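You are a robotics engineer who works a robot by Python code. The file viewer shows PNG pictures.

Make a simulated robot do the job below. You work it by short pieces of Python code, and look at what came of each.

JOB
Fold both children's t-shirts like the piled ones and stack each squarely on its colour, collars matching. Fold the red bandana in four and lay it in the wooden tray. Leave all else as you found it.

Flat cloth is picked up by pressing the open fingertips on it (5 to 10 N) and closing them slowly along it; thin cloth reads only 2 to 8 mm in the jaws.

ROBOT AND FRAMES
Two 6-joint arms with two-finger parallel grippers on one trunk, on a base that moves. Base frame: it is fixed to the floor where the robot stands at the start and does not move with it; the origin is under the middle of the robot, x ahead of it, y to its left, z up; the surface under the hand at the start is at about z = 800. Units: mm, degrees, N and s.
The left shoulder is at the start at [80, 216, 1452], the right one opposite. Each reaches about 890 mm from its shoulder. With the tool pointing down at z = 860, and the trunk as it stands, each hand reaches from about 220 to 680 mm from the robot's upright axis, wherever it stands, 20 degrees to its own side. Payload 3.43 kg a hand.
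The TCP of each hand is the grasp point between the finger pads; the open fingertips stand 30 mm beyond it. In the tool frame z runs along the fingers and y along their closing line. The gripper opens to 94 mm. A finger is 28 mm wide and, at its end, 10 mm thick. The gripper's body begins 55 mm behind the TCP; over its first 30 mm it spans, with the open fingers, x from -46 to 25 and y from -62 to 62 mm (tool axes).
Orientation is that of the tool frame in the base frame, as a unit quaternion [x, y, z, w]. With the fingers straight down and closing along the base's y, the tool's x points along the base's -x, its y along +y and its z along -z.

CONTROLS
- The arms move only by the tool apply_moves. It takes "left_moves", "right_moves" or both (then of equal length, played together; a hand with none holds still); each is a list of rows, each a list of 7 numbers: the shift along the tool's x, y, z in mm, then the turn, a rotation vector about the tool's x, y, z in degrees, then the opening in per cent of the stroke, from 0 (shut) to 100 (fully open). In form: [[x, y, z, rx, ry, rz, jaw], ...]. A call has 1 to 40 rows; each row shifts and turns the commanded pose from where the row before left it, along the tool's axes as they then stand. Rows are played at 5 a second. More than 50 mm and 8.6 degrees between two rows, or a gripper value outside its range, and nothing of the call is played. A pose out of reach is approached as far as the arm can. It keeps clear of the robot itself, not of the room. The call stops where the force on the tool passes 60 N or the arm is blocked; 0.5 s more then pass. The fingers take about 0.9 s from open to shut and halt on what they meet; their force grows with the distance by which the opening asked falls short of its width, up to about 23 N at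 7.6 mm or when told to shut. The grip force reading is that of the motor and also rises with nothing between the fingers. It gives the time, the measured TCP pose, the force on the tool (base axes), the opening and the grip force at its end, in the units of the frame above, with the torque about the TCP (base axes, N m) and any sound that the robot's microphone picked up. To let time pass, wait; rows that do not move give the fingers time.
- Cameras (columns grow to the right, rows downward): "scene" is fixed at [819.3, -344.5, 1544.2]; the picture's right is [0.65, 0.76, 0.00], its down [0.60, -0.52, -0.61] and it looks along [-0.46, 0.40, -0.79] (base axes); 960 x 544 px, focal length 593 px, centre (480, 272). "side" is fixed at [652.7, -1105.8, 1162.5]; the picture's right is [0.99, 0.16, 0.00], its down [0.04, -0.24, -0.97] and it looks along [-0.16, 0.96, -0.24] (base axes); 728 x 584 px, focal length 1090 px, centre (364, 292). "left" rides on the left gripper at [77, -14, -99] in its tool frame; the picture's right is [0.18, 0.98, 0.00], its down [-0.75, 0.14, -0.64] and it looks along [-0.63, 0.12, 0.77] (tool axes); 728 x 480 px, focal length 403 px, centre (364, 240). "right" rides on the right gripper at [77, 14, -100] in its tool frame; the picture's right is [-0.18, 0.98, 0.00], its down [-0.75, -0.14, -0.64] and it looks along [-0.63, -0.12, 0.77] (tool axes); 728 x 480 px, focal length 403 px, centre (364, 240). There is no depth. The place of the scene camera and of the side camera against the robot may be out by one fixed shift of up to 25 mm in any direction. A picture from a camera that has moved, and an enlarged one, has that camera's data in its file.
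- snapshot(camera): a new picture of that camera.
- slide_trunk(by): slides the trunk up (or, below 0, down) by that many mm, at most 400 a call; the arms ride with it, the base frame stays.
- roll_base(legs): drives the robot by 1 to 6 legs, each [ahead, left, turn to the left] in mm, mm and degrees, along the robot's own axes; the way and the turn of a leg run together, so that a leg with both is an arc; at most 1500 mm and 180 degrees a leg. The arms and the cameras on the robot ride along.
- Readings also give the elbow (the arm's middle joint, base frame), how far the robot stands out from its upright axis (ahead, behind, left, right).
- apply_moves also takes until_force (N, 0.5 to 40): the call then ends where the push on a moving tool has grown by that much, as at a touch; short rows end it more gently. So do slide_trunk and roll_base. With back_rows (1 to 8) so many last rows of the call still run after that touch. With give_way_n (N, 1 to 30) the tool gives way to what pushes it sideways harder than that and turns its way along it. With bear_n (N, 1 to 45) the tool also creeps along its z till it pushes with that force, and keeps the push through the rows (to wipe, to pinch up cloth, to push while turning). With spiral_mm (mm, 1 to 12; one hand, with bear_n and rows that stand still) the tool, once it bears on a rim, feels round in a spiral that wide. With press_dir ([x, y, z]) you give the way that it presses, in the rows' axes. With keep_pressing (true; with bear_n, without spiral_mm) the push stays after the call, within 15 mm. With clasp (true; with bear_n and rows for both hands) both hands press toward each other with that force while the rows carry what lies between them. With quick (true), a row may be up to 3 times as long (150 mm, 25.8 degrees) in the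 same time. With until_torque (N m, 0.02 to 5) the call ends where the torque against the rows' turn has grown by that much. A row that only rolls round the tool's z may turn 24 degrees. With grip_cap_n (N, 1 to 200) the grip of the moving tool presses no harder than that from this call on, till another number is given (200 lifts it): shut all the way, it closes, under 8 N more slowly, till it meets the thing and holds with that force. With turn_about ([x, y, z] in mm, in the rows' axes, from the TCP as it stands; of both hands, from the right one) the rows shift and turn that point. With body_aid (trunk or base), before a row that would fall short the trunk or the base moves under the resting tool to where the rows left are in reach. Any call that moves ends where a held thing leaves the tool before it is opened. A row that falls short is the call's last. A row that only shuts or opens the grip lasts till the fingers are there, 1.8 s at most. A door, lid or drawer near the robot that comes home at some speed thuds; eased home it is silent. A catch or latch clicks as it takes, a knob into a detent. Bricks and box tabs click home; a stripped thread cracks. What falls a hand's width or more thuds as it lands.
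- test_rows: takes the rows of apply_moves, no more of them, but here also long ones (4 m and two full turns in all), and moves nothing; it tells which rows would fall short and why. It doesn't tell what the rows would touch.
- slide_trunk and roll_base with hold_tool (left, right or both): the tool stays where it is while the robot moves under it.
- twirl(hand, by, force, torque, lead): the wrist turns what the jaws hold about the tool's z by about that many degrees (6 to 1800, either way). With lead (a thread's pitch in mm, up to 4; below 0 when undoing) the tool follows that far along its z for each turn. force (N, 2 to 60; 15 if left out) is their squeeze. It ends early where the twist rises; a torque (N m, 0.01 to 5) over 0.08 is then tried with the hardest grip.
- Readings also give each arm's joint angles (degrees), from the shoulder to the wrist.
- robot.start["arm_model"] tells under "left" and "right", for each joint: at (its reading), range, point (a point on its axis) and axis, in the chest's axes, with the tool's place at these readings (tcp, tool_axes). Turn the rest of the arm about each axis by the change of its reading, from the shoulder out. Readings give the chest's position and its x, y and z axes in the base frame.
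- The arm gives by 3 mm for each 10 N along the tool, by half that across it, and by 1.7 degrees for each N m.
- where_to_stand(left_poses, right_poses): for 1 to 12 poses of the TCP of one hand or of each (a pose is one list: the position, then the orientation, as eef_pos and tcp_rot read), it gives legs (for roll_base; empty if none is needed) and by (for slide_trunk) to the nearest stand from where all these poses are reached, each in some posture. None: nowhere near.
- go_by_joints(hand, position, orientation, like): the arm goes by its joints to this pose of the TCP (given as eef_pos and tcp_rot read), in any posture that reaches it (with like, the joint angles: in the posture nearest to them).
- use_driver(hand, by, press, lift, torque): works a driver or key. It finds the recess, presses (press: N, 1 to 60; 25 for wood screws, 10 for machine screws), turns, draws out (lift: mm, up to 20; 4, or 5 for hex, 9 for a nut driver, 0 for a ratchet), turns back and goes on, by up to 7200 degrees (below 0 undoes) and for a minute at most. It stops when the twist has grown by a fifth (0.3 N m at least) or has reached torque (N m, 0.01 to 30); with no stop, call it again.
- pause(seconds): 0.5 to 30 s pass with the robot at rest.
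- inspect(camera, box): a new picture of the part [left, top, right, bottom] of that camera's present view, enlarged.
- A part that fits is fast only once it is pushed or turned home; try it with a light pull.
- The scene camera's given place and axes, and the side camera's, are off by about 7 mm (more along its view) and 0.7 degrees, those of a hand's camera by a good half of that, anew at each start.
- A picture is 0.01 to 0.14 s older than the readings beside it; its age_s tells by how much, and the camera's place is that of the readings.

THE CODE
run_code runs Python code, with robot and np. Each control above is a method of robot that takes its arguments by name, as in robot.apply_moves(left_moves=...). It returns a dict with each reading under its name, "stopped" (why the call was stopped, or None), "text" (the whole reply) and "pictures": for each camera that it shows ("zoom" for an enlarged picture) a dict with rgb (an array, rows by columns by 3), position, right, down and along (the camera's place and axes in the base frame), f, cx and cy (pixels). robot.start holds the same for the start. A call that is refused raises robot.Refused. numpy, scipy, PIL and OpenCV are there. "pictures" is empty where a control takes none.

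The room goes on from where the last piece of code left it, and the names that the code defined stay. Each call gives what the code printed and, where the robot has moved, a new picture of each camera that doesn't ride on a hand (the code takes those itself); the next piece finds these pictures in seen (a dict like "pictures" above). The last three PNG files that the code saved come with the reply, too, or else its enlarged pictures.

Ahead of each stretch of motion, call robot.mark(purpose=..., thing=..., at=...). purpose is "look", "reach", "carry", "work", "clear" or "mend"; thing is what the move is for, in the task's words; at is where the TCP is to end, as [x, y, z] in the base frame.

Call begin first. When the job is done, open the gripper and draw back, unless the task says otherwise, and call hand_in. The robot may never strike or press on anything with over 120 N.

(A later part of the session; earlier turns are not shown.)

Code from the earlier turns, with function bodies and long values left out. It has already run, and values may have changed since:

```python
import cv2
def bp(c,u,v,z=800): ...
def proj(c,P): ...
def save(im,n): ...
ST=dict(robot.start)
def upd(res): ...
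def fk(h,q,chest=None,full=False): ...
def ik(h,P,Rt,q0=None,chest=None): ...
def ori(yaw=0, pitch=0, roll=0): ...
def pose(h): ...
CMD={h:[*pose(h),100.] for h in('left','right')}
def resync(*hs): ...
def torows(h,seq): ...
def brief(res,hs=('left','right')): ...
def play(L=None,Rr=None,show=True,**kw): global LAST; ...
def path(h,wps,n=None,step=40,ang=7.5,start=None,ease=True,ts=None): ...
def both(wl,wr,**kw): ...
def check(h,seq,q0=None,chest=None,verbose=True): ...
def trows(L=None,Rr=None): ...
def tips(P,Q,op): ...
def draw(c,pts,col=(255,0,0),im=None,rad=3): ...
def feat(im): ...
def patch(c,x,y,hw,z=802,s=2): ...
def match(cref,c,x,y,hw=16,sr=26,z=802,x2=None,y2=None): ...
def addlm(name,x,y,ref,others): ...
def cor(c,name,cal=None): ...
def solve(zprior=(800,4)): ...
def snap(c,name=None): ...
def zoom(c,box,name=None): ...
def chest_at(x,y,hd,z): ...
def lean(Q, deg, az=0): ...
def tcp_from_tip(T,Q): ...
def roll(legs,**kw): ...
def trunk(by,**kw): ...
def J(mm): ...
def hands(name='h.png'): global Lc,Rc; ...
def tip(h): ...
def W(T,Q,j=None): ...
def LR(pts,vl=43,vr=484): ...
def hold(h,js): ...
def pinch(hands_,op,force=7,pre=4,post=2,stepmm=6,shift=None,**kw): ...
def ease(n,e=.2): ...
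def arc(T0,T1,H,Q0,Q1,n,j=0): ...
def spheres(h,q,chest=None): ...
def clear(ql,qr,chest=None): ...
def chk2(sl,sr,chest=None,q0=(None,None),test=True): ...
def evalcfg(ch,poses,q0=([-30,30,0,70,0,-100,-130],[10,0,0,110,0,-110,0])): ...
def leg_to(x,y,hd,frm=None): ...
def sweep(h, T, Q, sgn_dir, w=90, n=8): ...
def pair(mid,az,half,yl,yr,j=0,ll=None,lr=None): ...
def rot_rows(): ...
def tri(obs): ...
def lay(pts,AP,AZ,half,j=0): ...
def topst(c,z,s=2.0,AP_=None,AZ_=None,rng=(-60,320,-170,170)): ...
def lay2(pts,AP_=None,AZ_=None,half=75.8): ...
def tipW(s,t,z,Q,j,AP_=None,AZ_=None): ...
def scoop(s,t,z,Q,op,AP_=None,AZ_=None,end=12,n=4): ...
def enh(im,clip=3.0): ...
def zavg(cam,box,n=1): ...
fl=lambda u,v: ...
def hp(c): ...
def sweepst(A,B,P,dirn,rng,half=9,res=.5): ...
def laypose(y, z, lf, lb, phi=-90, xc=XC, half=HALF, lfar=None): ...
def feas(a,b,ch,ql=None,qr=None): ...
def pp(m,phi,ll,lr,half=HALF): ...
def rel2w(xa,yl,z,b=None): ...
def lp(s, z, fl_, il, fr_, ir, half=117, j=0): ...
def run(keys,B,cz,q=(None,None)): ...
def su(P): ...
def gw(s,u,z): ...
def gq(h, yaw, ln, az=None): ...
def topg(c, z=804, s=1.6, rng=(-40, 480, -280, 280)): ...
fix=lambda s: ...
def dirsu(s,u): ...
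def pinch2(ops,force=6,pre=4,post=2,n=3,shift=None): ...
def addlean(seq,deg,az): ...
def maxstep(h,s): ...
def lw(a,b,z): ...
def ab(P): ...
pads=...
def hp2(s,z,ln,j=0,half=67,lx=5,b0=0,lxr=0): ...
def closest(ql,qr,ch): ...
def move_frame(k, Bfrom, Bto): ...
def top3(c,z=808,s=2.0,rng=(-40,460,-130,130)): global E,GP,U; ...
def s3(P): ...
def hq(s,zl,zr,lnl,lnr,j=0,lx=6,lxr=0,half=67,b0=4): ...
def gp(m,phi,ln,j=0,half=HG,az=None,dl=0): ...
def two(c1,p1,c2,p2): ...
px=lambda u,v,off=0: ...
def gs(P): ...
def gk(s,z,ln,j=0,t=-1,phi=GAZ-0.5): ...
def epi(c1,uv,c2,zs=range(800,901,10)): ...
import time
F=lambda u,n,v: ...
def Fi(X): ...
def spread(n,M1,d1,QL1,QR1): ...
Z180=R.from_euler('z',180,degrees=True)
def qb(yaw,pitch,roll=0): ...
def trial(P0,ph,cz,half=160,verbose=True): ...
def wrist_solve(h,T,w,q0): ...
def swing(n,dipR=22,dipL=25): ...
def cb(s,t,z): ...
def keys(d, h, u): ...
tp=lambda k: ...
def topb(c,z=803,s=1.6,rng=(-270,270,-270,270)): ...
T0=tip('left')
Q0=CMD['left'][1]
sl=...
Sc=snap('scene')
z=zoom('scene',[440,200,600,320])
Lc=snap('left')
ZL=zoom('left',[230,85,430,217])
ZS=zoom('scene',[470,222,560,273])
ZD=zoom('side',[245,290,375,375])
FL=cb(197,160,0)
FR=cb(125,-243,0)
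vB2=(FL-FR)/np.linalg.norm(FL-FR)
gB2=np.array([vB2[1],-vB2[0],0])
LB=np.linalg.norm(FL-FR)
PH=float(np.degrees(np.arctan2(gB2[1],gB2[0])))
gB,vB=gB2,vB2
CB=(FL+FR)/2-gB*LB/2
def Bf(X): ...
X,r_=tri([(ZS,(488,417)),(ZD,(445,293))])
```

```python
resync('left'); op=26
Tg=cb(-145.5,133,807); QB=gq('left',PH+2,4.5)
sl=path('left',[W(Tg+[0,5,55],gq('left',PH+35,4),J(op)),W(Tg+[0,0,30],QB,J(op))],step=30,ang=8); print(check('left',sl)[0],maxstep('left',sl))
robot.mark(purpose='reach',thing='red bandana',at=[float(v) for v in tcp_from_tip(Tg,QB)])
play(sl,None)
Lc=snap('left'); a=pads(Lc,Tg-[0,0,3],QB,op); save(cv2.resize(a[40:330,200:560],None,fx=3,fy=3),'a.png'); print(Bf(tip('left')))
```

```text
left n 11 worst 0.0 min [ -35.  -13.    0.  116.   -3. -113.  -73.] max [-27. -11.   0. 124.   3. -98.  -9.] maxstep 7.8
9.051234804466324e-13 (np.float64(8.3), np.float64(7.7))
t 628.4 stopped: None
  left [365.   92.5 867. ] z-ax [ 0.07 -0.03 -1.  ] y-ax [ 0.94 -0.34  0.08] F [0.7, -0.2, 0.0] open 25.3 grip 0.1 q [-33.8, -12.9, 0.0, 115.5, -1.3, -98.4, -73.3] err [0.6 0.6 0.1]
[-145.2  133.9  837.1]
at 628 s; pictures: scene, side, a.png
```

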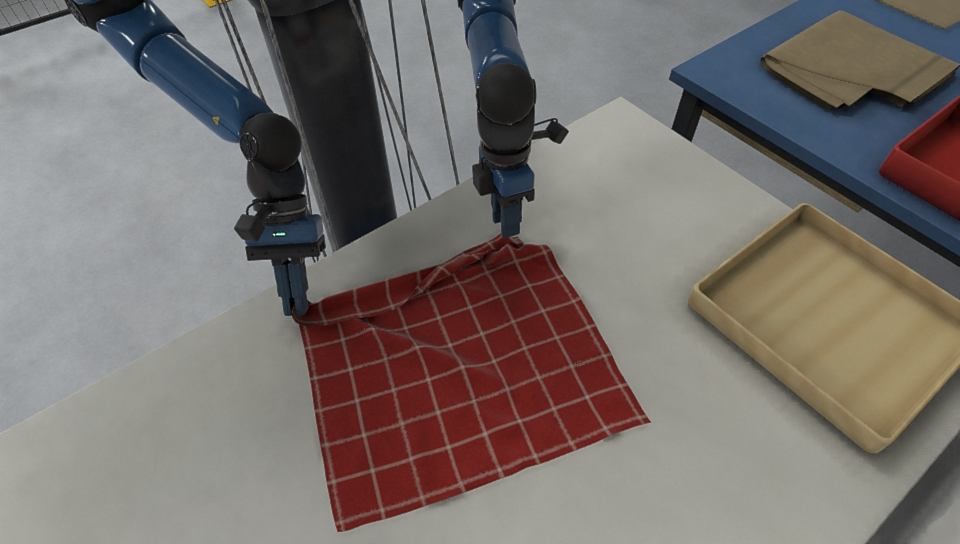

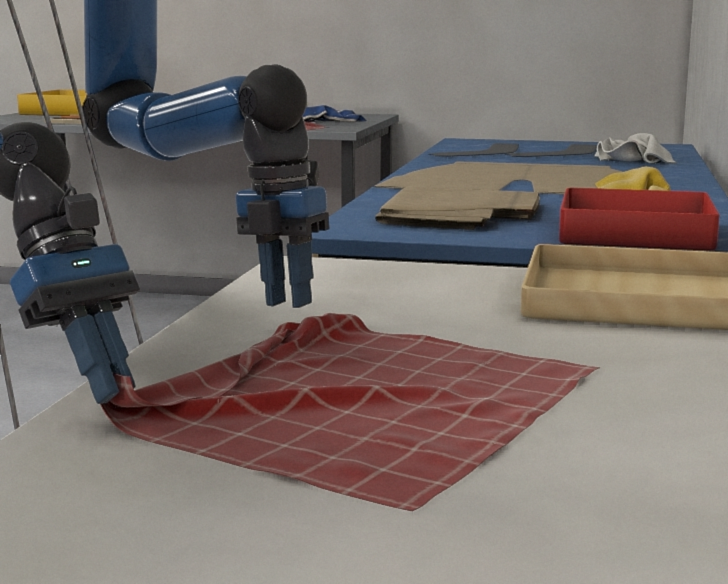

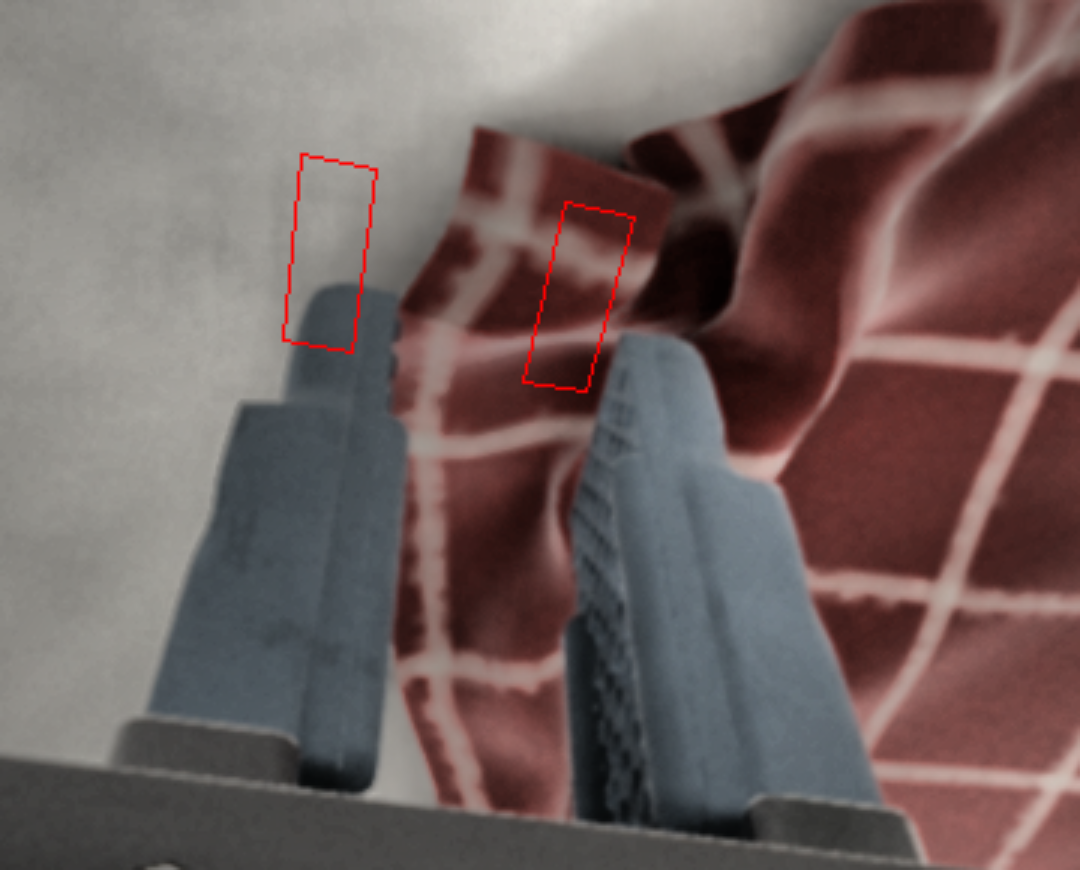

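```python
resync('left'); Tg=cb(-144.5,133,807)
r=play(path('left',[W(Tg,QB,J(op))],n=3),None)
if not r['stopped'] and np.linalg.norm(ST['left_wrist_force'])<8:
    pinch2({'left':op},force=6,shift={'left':gB*(op/2-1)})
z=zoom('left',[270,70,480,240]); save(enh(z['rgb'],2),'a.png'); print(Bf(tip('left')))
ZS=zoom('scene',[470,222,560,273]); save(enh(ZS['rgb'],2),'b.png')
```

```text
t 631.0 stopped: None
  left [365.   91.3 836.5] z-ax [ 0.08 -0.03 -1.  ] y-ax [ 0.94 -0.34  0.08] F [0.1, 0.4, 0.4] open 25.3 grip 0.0 q [-34.0, -13.3, 0.0, 110.3, -1.3, -92.5, -72.9] err [-0.3 -0.2 -0.4]
t 633.3 stopped: None
  left [376.2  86.2 832. ] z-ax [ 0.08 -0.04 -1.  ] y-ax [ 0.94 -0.34  0.09] F [0.5, 1.5, 4.0] open 0.0 grip 18.2 q [-33.3, -11.4, 0.0, 107.9, -1.0, -91.7, -73.6] err [-0.2 -0.8 -4.9]
[-132.2  132.   802.1]
at 633 s; pictures: scene, side, a.png, b.png
```

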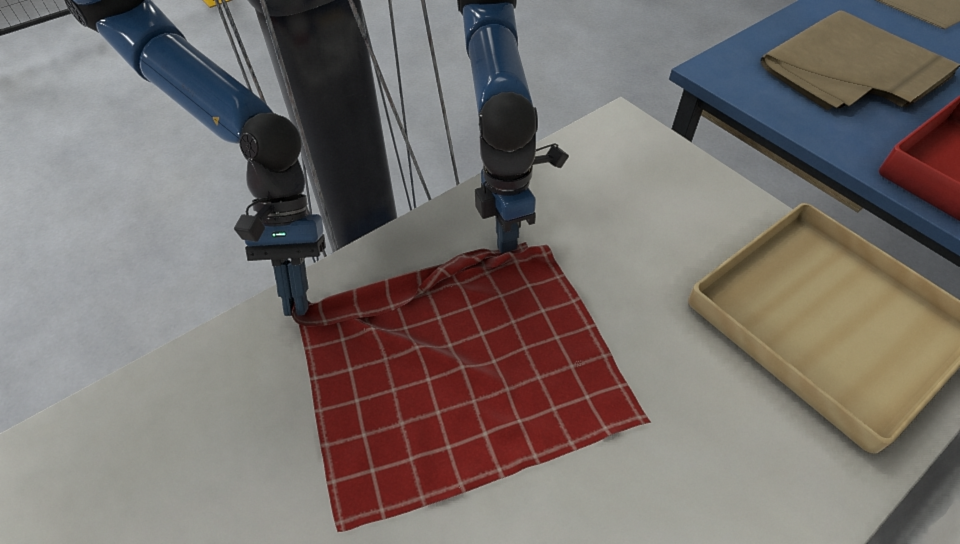

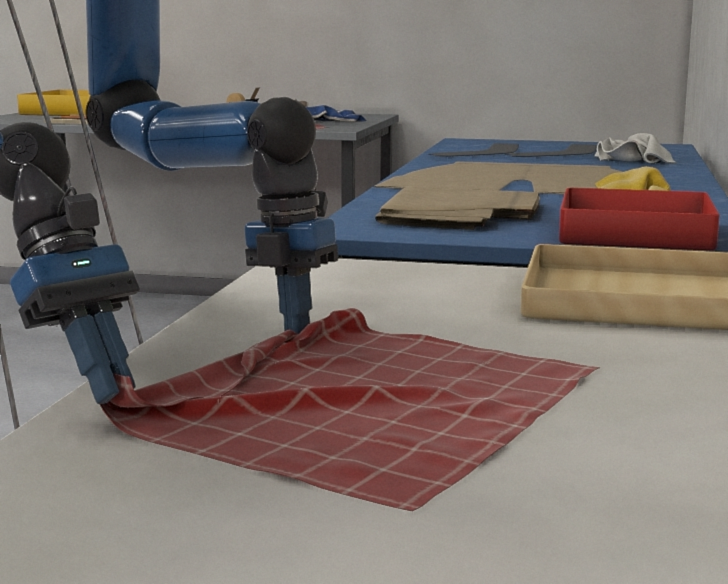

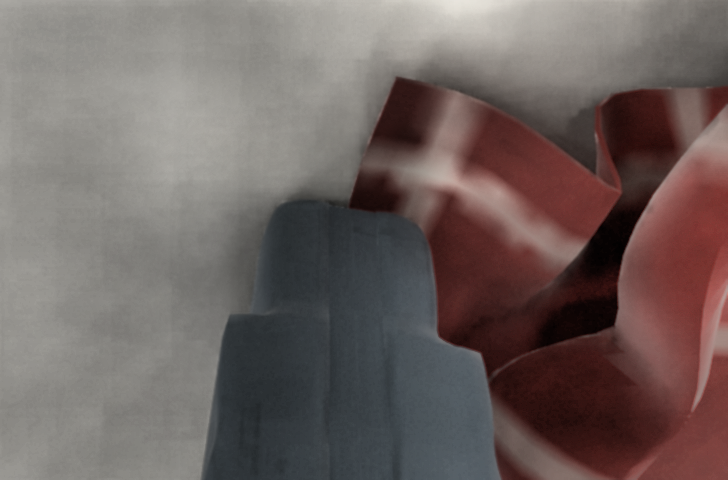

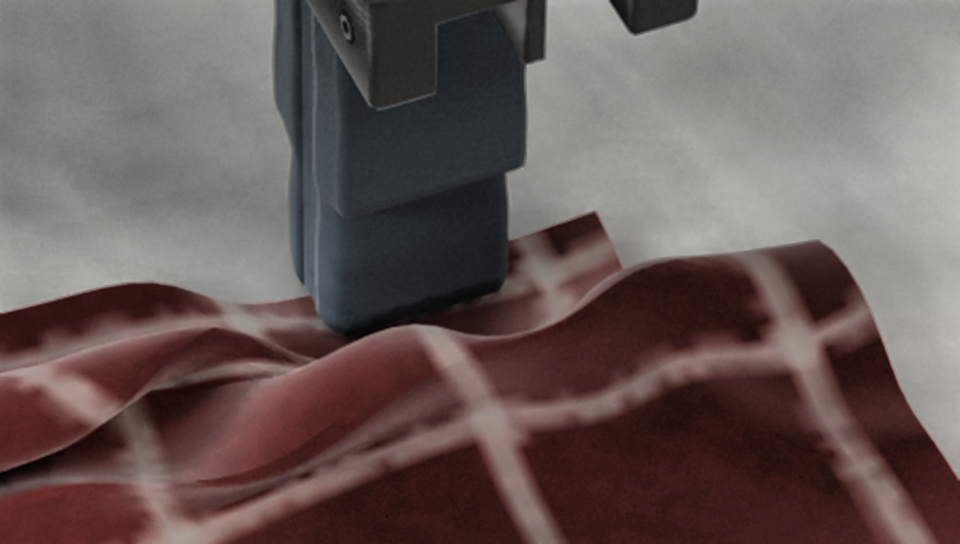

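```python
for nm,a,b in [('tip',(597,212),(398,77)),('cx',(548,272),(437,174))]:
    X,r_=tri([(ZS,a),(z,b)]); print(nm,Bf(X),r_)
for nm,uv in [('edge',(350,205)),('fold top',(620,192)),('loop',(598,115)),('loop2',(540,320))]: print(nm,[tuple(map(float,Bf(bp(z,*uv,zz)))) for zz in (802,808,814)])
for nm,uv in [('edge c7',(212,300)),('edge',(300,297)),('edge far',(130,283))]: print(nm,[tuple(map(float,Bf(bp(ZS,*uv,zz)))) for zz in (802,808)])
```

```text
tip [-129.8  162.7  806.6] [0. 0.]
cx [-122.1  152.   805.5] [0.1 0.1]
edge [(-130.5, 144.6, 802.0), (-131.8, 147.5, 808.0), (-133.1, 150.5, 814.0)]
fold top [(-97.6, 152.3, 802.0), (-100.5, 154.9, 808.0), (-103.3, 157.4, 814.0)]
loop [(-104.1, 161.2, 802.0), (-106.6, 163.3, 808.0), (-109.2, 165.5, 814.0)]
loop2 [(-101.2, 132.6, 802.0), (-103.9, 136.1, 808.0), (-106.6, 139.6, 814.0)]
edge c7 [(-136.2, 103.7, 802.0), (-131.5, 102.0, 808.0)]
edge [(-132.5, 116.3, 802.0), (-127.8, 114.5, 808.0)]
edge far [(-143.4, 93.2, 802.0), (-138.6, 91.6, 808.0)]
at 633 s; pictures: none, as the robot has not moved
```

```python
resync('left'); op=27; T0=tip('left')
Tg=cb(-129.5,137,806); QB=ori(PH,0,0)
sl=path('left',[W(T0-gB*5+[0,0,14],gq('left',PH+8,3),0),W(Tg-gB*14+[0,0,24],gq('left',PH+50,1),J(op*.6)),W(Tg-gB*9+[0,0,14],QB,J(op))],step=30,ang=8); sl=fix(sl)
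print(check('left',sl)[0],maxstep('left',sl))
robot.mark(purpose='mend',thing='red bandana',at=[float(v) for v in tcp_from_tip(Tg,QB)])
play(sl,None)
Lc=snap('left'); a=pads(Lc,Tg-[0,0,3],QB,op); save(cv2.resize(a[60:330,200:560],None,fx=3,fy=3),'a.png'); print(Bf(tip('left')))
ZS=zoom('scene',[470,222,560,273]); save(enh(ZS['rgb'],2),'b.png')
```

```text
left n 12 worst 0.0 min [ -34.  -11.    0.  109.   -1. -101.  -71.] max [-32.  -9.   0. 112.   0. -94.  13.] maxstep 8.3
2.7037664578844617e-12 (np.float64(9.7), np.float64(8.4))
t 636.0 stopped: None
  left [374.8  92.5 847.4] z-ax [-0.    0.01 -1.  ] y-ax [0.38 0.93 0.01] F [1.1, -0.4, 1.0] open 26.9 grip 0.0 q [-31.9, -9.3, 0.0, 108.9, -0.2, -99.9, 12.9] err [ 0.2  0.4 -2.6]
[-138.5  137.6  817.4]
at 636 s; pictures: scene, side, a.png, b.png
```

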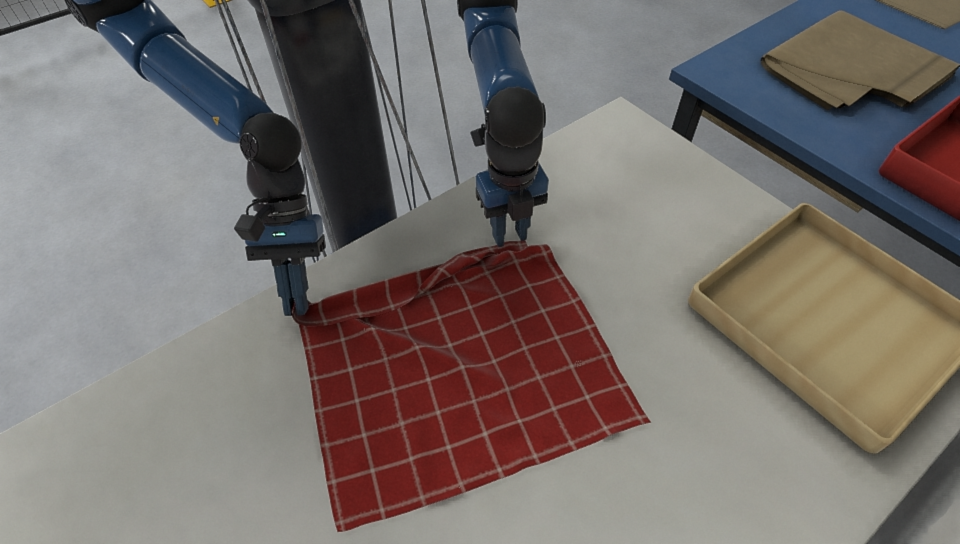

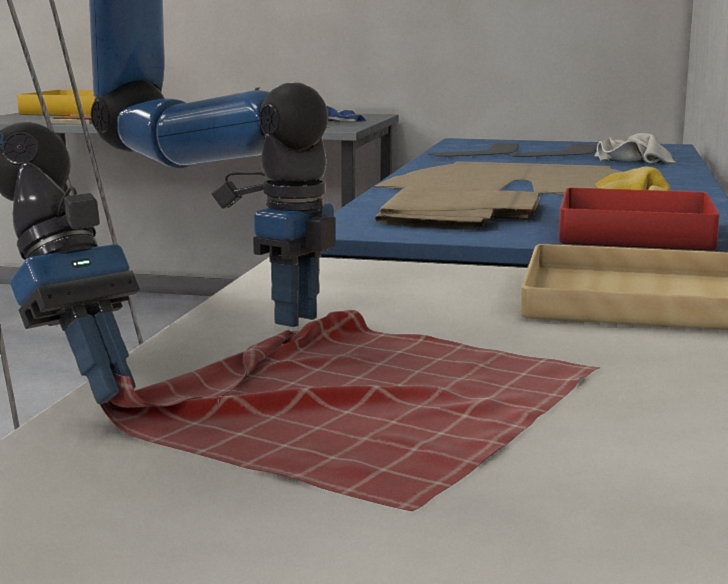

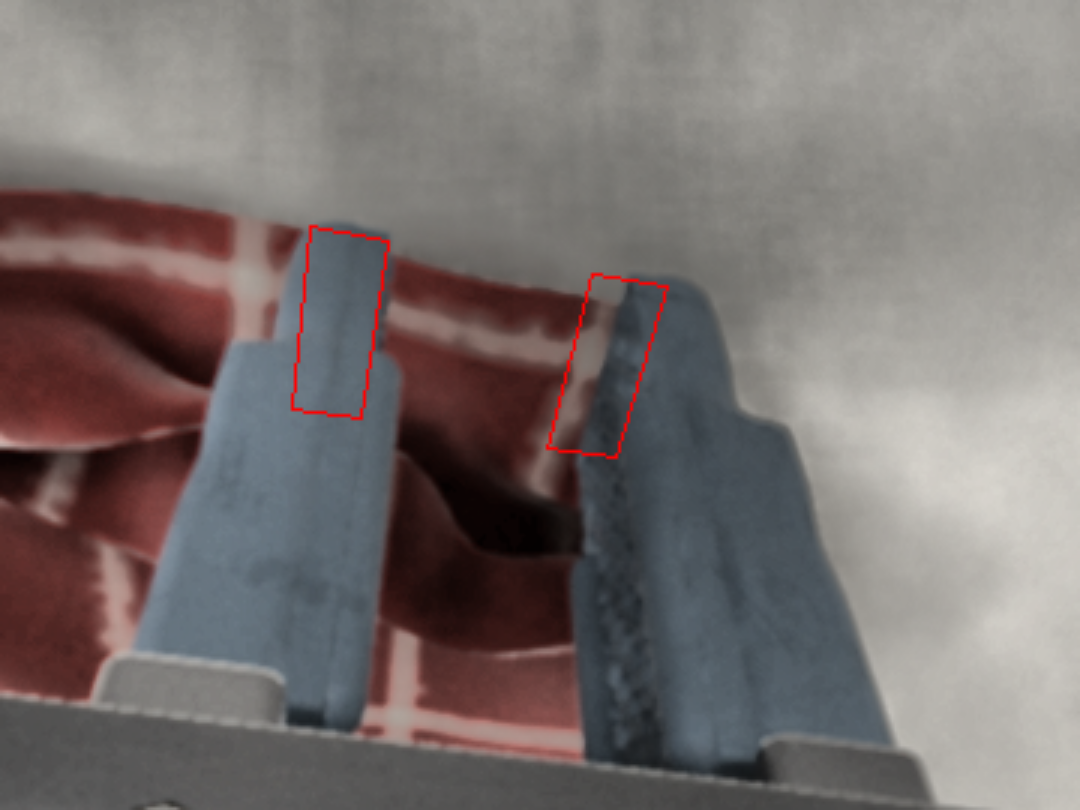

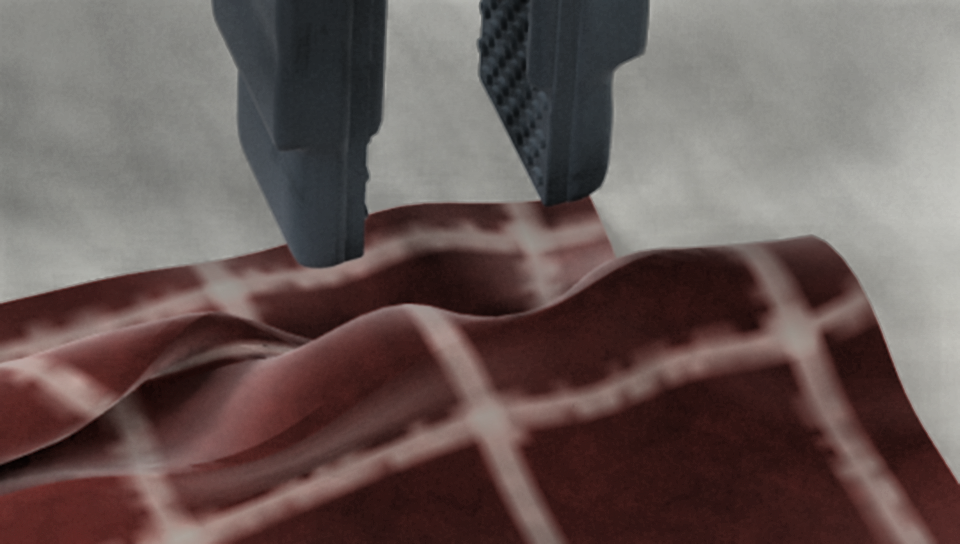

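```python
resync('left'); Tg=cb(-136.5,136.5,806)
r=play(path('left',[W(Tg,QB,J(op))],n=2),None)
if not r['stopped'] and np.linalg.norm(ST['left_wrist_force'])<8:
    pinch2({'left':op},force=7)
z=zoom('left',[270,70,480,240]); save(enh(z['rgb'],2),'a.png'); print(Bf(tip('left')))
ZS=zoom('scene',[470,222,560,273]); save(enh(ZS['rgb'],2),'b.png')
ZR=zoom('scene',[265,275,375,345]); save(enh(ZR['rgb'],2),'c.png')
```

```text
t 636.8 stopped: None
  left [375.9  90.7 836. ] z-ax [-0.   -0.01 -1.  ] y-ax [ 0.38  0.93 -0.01] F [0.6, -0.3, 0.3] open 26.9 grip 0.1 q [-31.7, -9.2, 0.0, 106.8, 0.3, -97.5, 12.6] err [-0.3 -0.2  0. ]
t 640.4 stopped: None
  left [376.6  90.6 832.2] z-ax [ 0.01 -0.01 -1.  ] y-ax [ 0.38  0.93 -0.  ] F [0.2, -0.5, 6.5] open 1.9 grip 23.1 q [-31.8, -9.3, 0.0, 106.2, 0.1, -96.4, 12.7] err [ 0.4 -0.3 -3.8]
[-135.8  136.3  802.2]
at 641 s; pictures: scene, side, a.png, b.png, c.png
```

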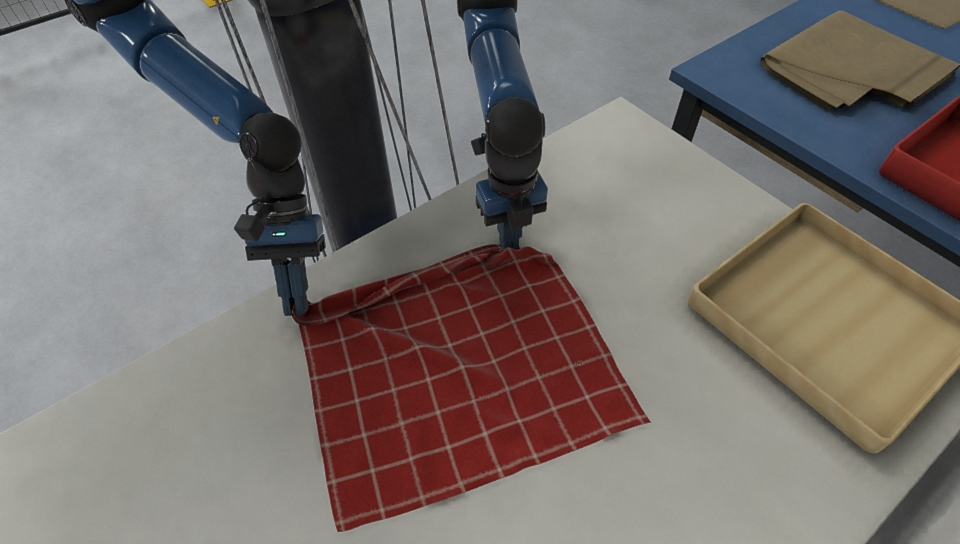

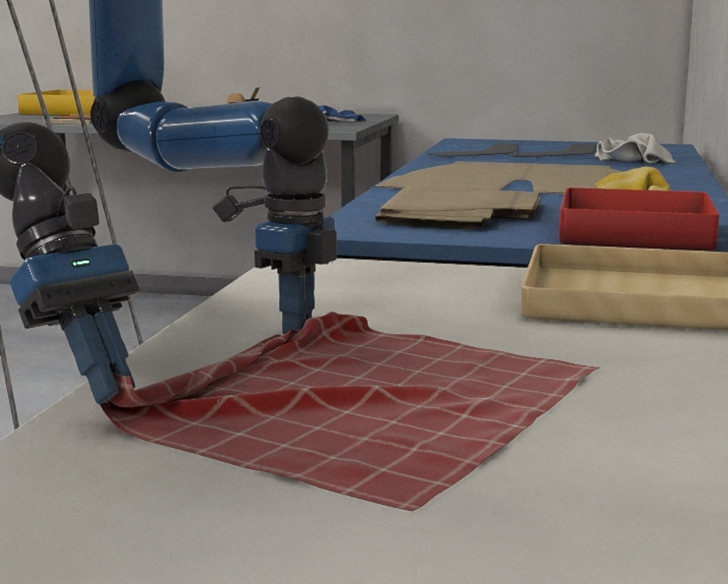

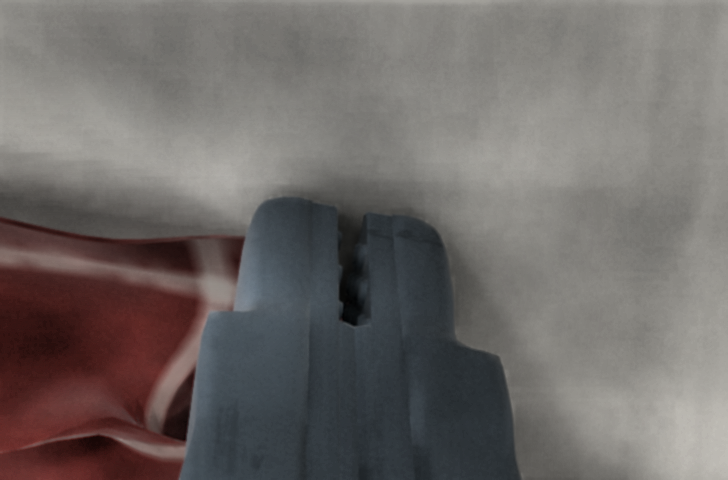

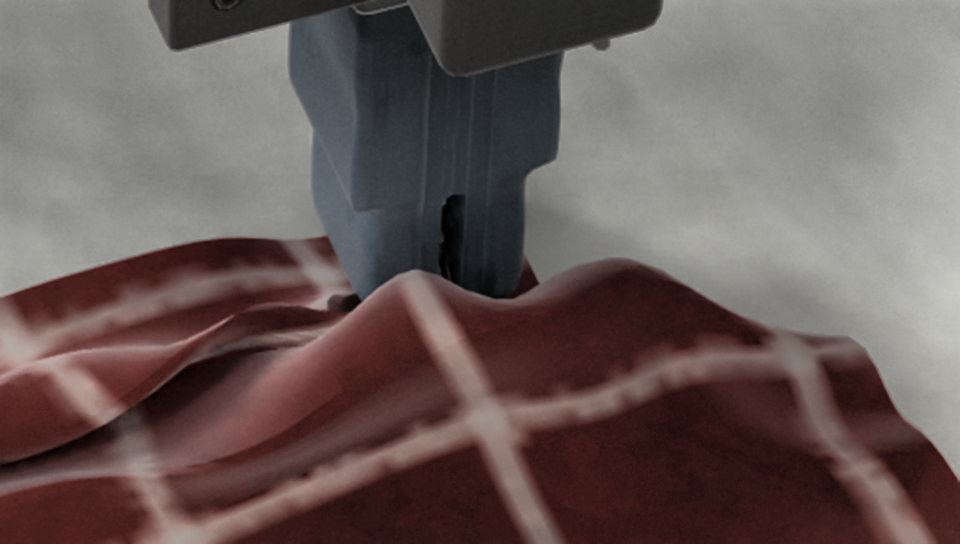

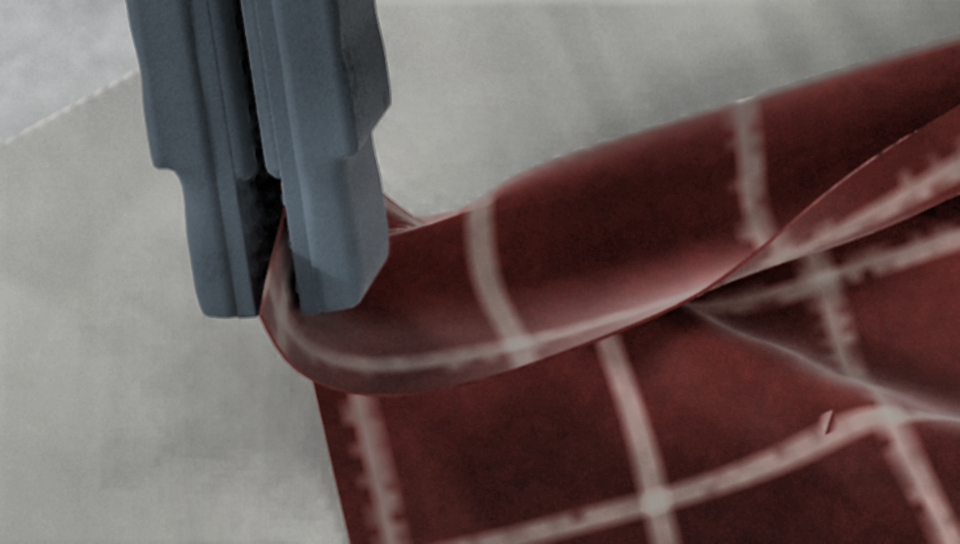

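```python
TL0,TR0=tip('left'),tip('right'); print(Bf(TL0),Bf(TR0))
kl=[(-146,146,826,2,-3),(-140,157,866,8,-8),(-102,163,918,16,-10),(-42,164,948,20,-10),(28,164,943,22,-10),(96,164,910,24,-10),(142,164,866,25,-10),(160,164,842,25,-10)]
kr=[(-104,-196,843,-37,35),(-112,-189,868,-36,38),(-92,-185,914,-35,44),(-38,-184,942,-34,48),(30,-184,938,-33,48),(98,-184,906,-33,45),(145,-184,863,-33,41),(163,-184,840,-33,39)]
ts=np.array([.09,.2,.35,.5,.65,.81,.94,1]); n=26
sl=path('left',[W(cb(s,t,z),ori(PH,p,rl),0) for s,t,z,p,rl in kl],n=n,ts=ts)
sr=path('right',[W(cb(s,t,z),ori(yw,p)*Z180,0) for s,t,z,yw,p in kr],n=n,ts=ts)
print(maxstep('left',sl),maxstep('right',sr),[round(np.linalg.norm(tp(a)-tp(b))) for a,b in zip(sl,sr)][::2]); ok=chk2(sl,sr); print(ok)
if ok:
    robot.mark(purpose='work',thing='red bandana',at=[float(v) for v in (sl[-1][0]+sr[-1][0])/2])
    r=play(sl[:11],sr[:11]); time.sleep(.3); Sc=snap('scene'); save(topb(Sc),'t.png')
    z=zoom('scene',[290,170,670,420]); save(enh(z['rgb'],2),'a.png')
```

```text
[-135.8  136.3  802.2] [ -95.  -200.3  833.4]
(np.float64(20.3), np.float64(2.9)) (np.float64(20.5), np.float64(1.7)) [342, 345, 347, 348, 348, 348, 348, 348, 348, 348, 348, 348, 348]
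left n 26 worst 0.0 min [ -31.  -15.    0.   70.    0. -101.   -5.] max [-18.  22.   0. 128.  11. -67.  12.] maxstep 5.8
right n 26 worst 0.0 min [ -40.  -49.    0.  102.  -43.  -75. -156.] max [  10.   -7.    0.  138.  -15.  -58. -100.] maxstep 6.8
clearance min 195 at 0 end 228
every row is in reach
True
t 643.3 stopped: None
  left [435.5 102.4 965.3] z-ax [ 0.21 -0.27 -0.94] y-ax [ 0.41  0.9  -0.16] F [0.2, 0.1, 0.2] open 1.9 grip 23.1 q [-18.7, -8.0, 0.0, 127.2, 10.1, -101.8, 2.2] err [ 0.4 -0.2  1.1]
  right [ 297.4 -218.   952. ] z-ax [ 0.59 -0.41 -0.7 ] y-ax [-0.57 -0.82  0.  ] F [-0.8, 0.9, 0.2] open 6.4 grip 4.3 q [-29.7, -47.4, 0.0, 138.3, -41.8, -70.4, -111.8] err [-0.4  0.1  0.5]
at 645 s; pictures: scene, side, t.png, a.png
```

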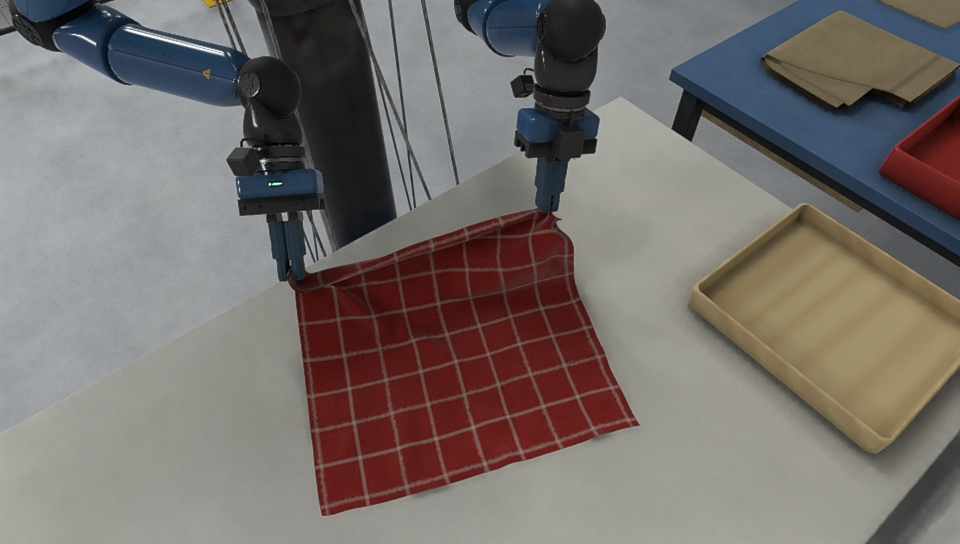

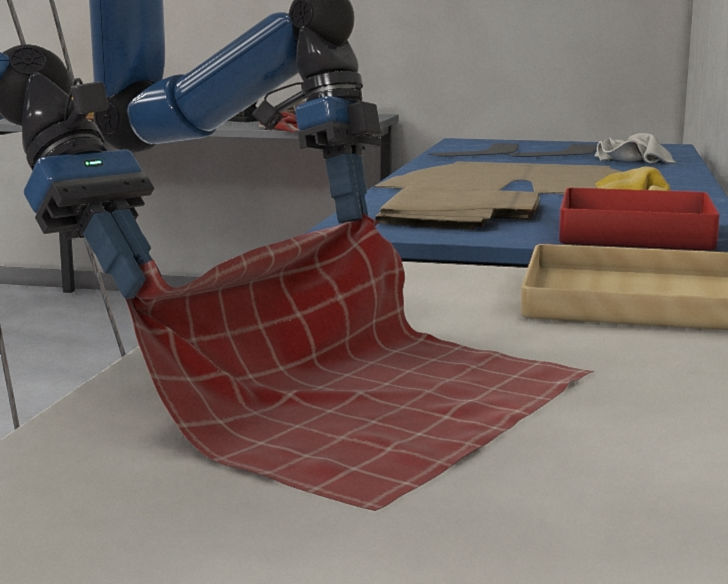

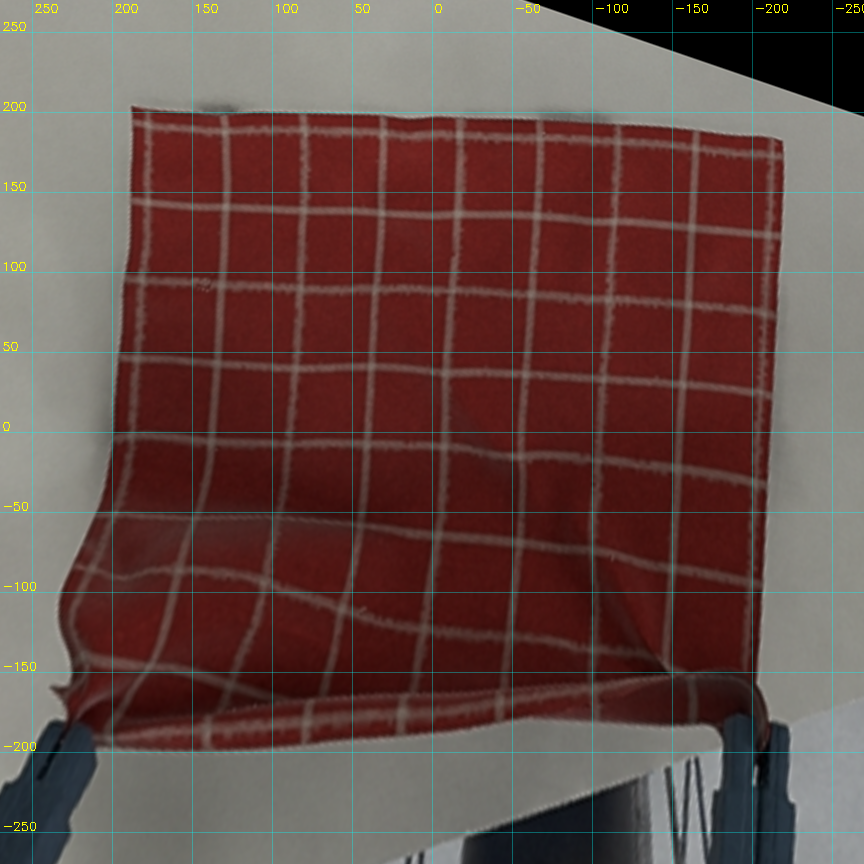

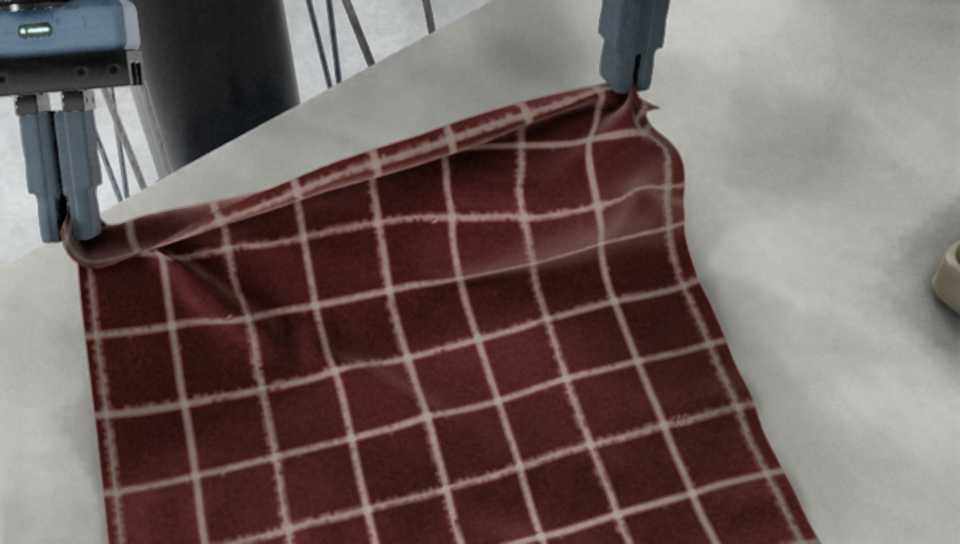

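```python
def reframe(fl,fr):
    global PH,gB,vB,CB,LB
    FL=cb(*fl,0); FR=cb(*fr,0); vB=(FL-FR)/np.linalg.norm(FL-FR); gB=np.array([vB[1],-vB[0],0]); LB=np.linalg.norm(FL-FR)
    PH=float(np.degrees(np.arctan2(gB[1],gB[0]))); CB=(FL+FR)/2-gB*204.5; print(round(PH,1),round(LB),CB.round(),FL.round(),FR.round())
reframe((203,188),(183,-219)); resync(); print(Bf(tip('left')),Bf(tip('right')))
kl=[(-25,165,950,20,-10),(35,165,945,22,-10),(98,165,911,24,-10),(142,165,867,25,-10),(160,165,840,25,-10)]
kr=[(-20,-183,934,-35,46),(38,-183,928,-35,46),(100,-183,899,-35,44),(145,-183,860,-35,41),(163,-183,837,-35,39)]
ts=np.array([.2,.43,.7,.9,1]); n=16
sl=path('left',[W(cb(s,t,z),ori(PH,p,rl),0) for s,t,z,p,rl in kl],n=n,ts=ts)
sr=path('right',[W(cb(s,t,z),ori(yw,p)*Z180,0) for s,t,z,yw,p in kr],n=n,ts=ts)
print(maxstep('left',sl),maxstep('right',sr),[round(np.linalg.norm(tp(a)-tp(b))) for a,b in zip(sl,sr)][::2]); ok=chk2(sl,sr); print(ok)
if ok:
    r=play(sl,sr); time.sleep(.3); Sc=snap('scene'); save(topb(Sc),'t.png'); hands('h.png')
    z=zoom('scene',[280,300,690,540]); save(enh(z['rgb'],2),'a.png')
```

```text
-24.9 407 [439. -88.   0.] [710.  11.   0.] [ 538. -359.    0.]
[-74.2 166.4 937.1] [ -52.1 -181.3  931.1]
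(np.float64(22.1), np.float64(1.5)) (np.float64(21.3), np.float64(1.3)) [348, 348, 348, 348, 348, 348, 348, 348]
left n 16 worst 0.0 min [ -20.   -7.    0.   70.   10. -102.   -7.] max [-19.  22.   0. 127.  12. -67.   2.] maxstep 6.2
right n 16 worst 0.0 min [ -28.  -47.    0.  104.  -41.  -70. -155.] max [  11.  -11.    0.  138.  -16.  -58. -113.] maxstep 5.4
clearance min 227 at 0 end 229
every row is in reach
True
t 652.0 stopped: None
  left [644.4   3.3 868.7] z-ax [ 0.31 -0.33 -0.89] y-ax [ 0.49  0.86 -0.15] F [0.3, -0.6, -0.1] open 1.9 grip 23.4 q [-19.8, 21.9, 0.0, 70.1, 11.7, -67.6, -6.7] err [ 0.1 -1.   1.9]
  right [ 494.1 -311.4  860.1] z-ax [ 0.52 -0.36 -0.77] y-ax [-0.57 -0.82 -0.01] F [-0.9, 1.0, -0.5] open 6.4 grip 4.1 q [10.9, -10.9, 0.0, 104.3, -15.3, -56.8, -154.6] err [ 0.2  0.2 -0.2]
at 652 s; pictures: scene, side, t.png, h.png, a.png
```

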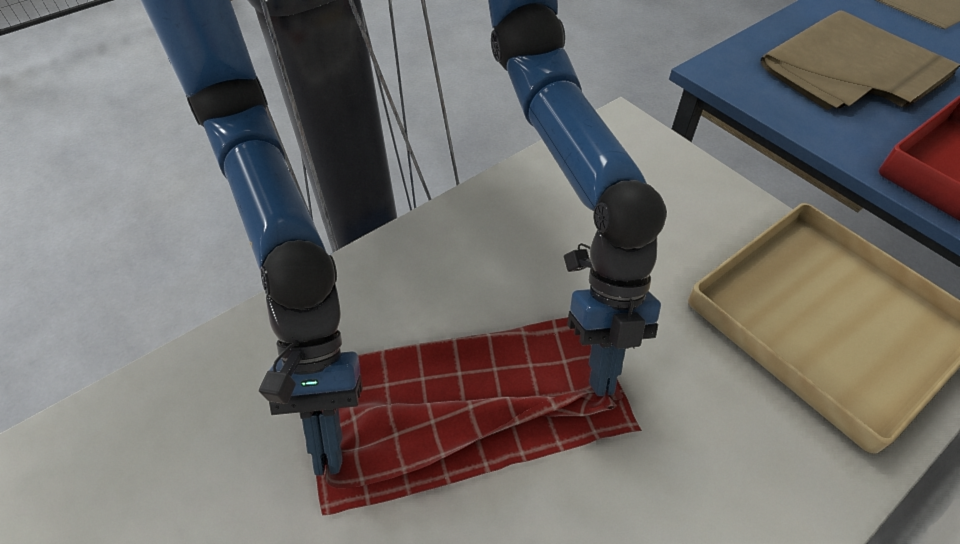

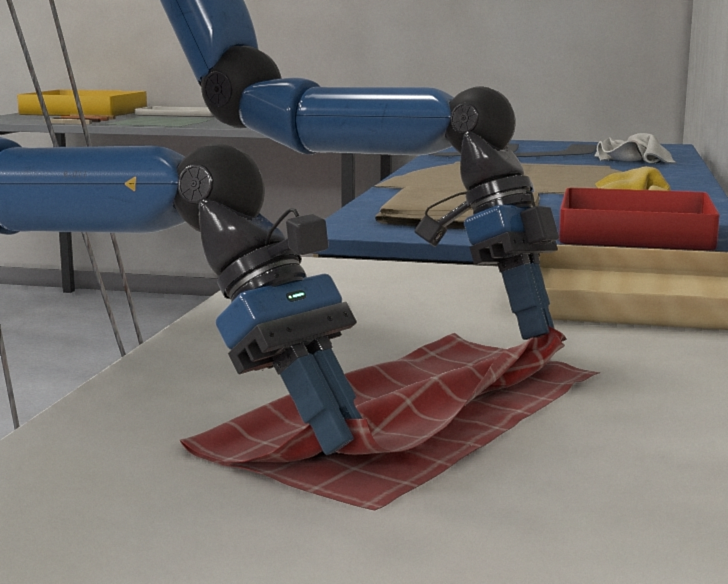

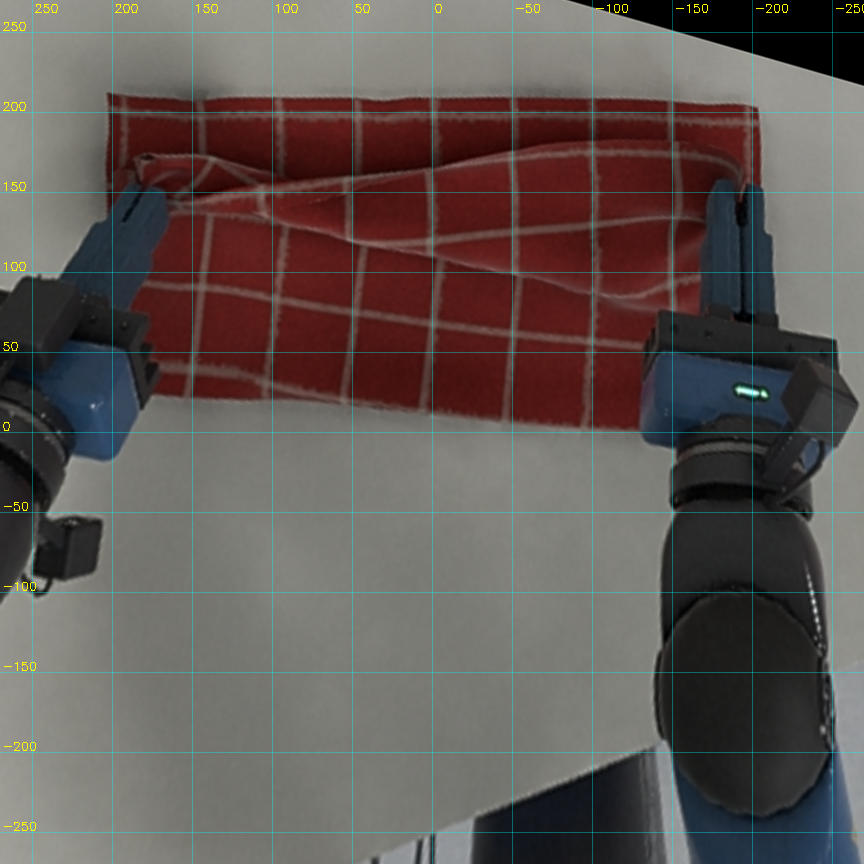

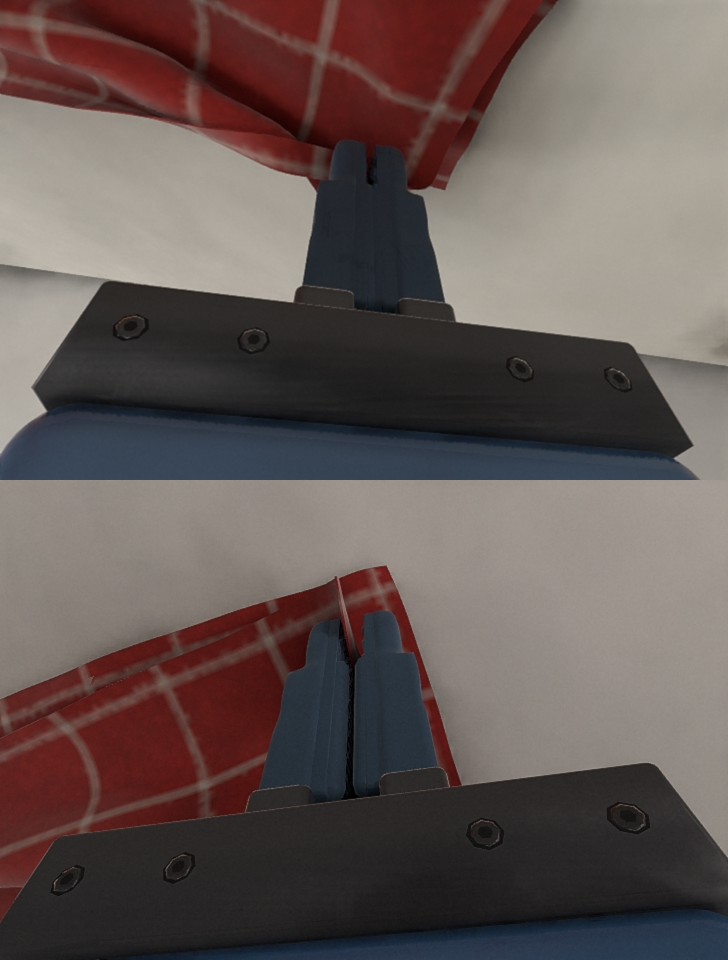

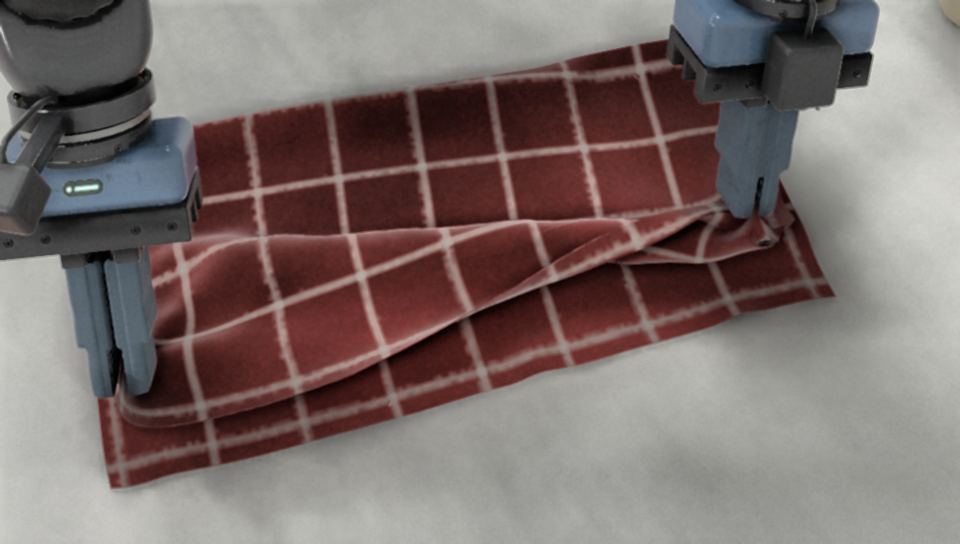

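```python
z=zoom('scene',[555,370,655,440]); save(enh(z['rgb'],2),'a.png')
z2=zoom('side',[480,305,610,400]); save(enh(z2['rgb'],2),'b.png')
z3=zoom('left',[250,20,560,230]); save(enh(z3['rgb'],2),'c.png')
```

```text
at 652 s; pictures: a.png, b.png, c.png
```

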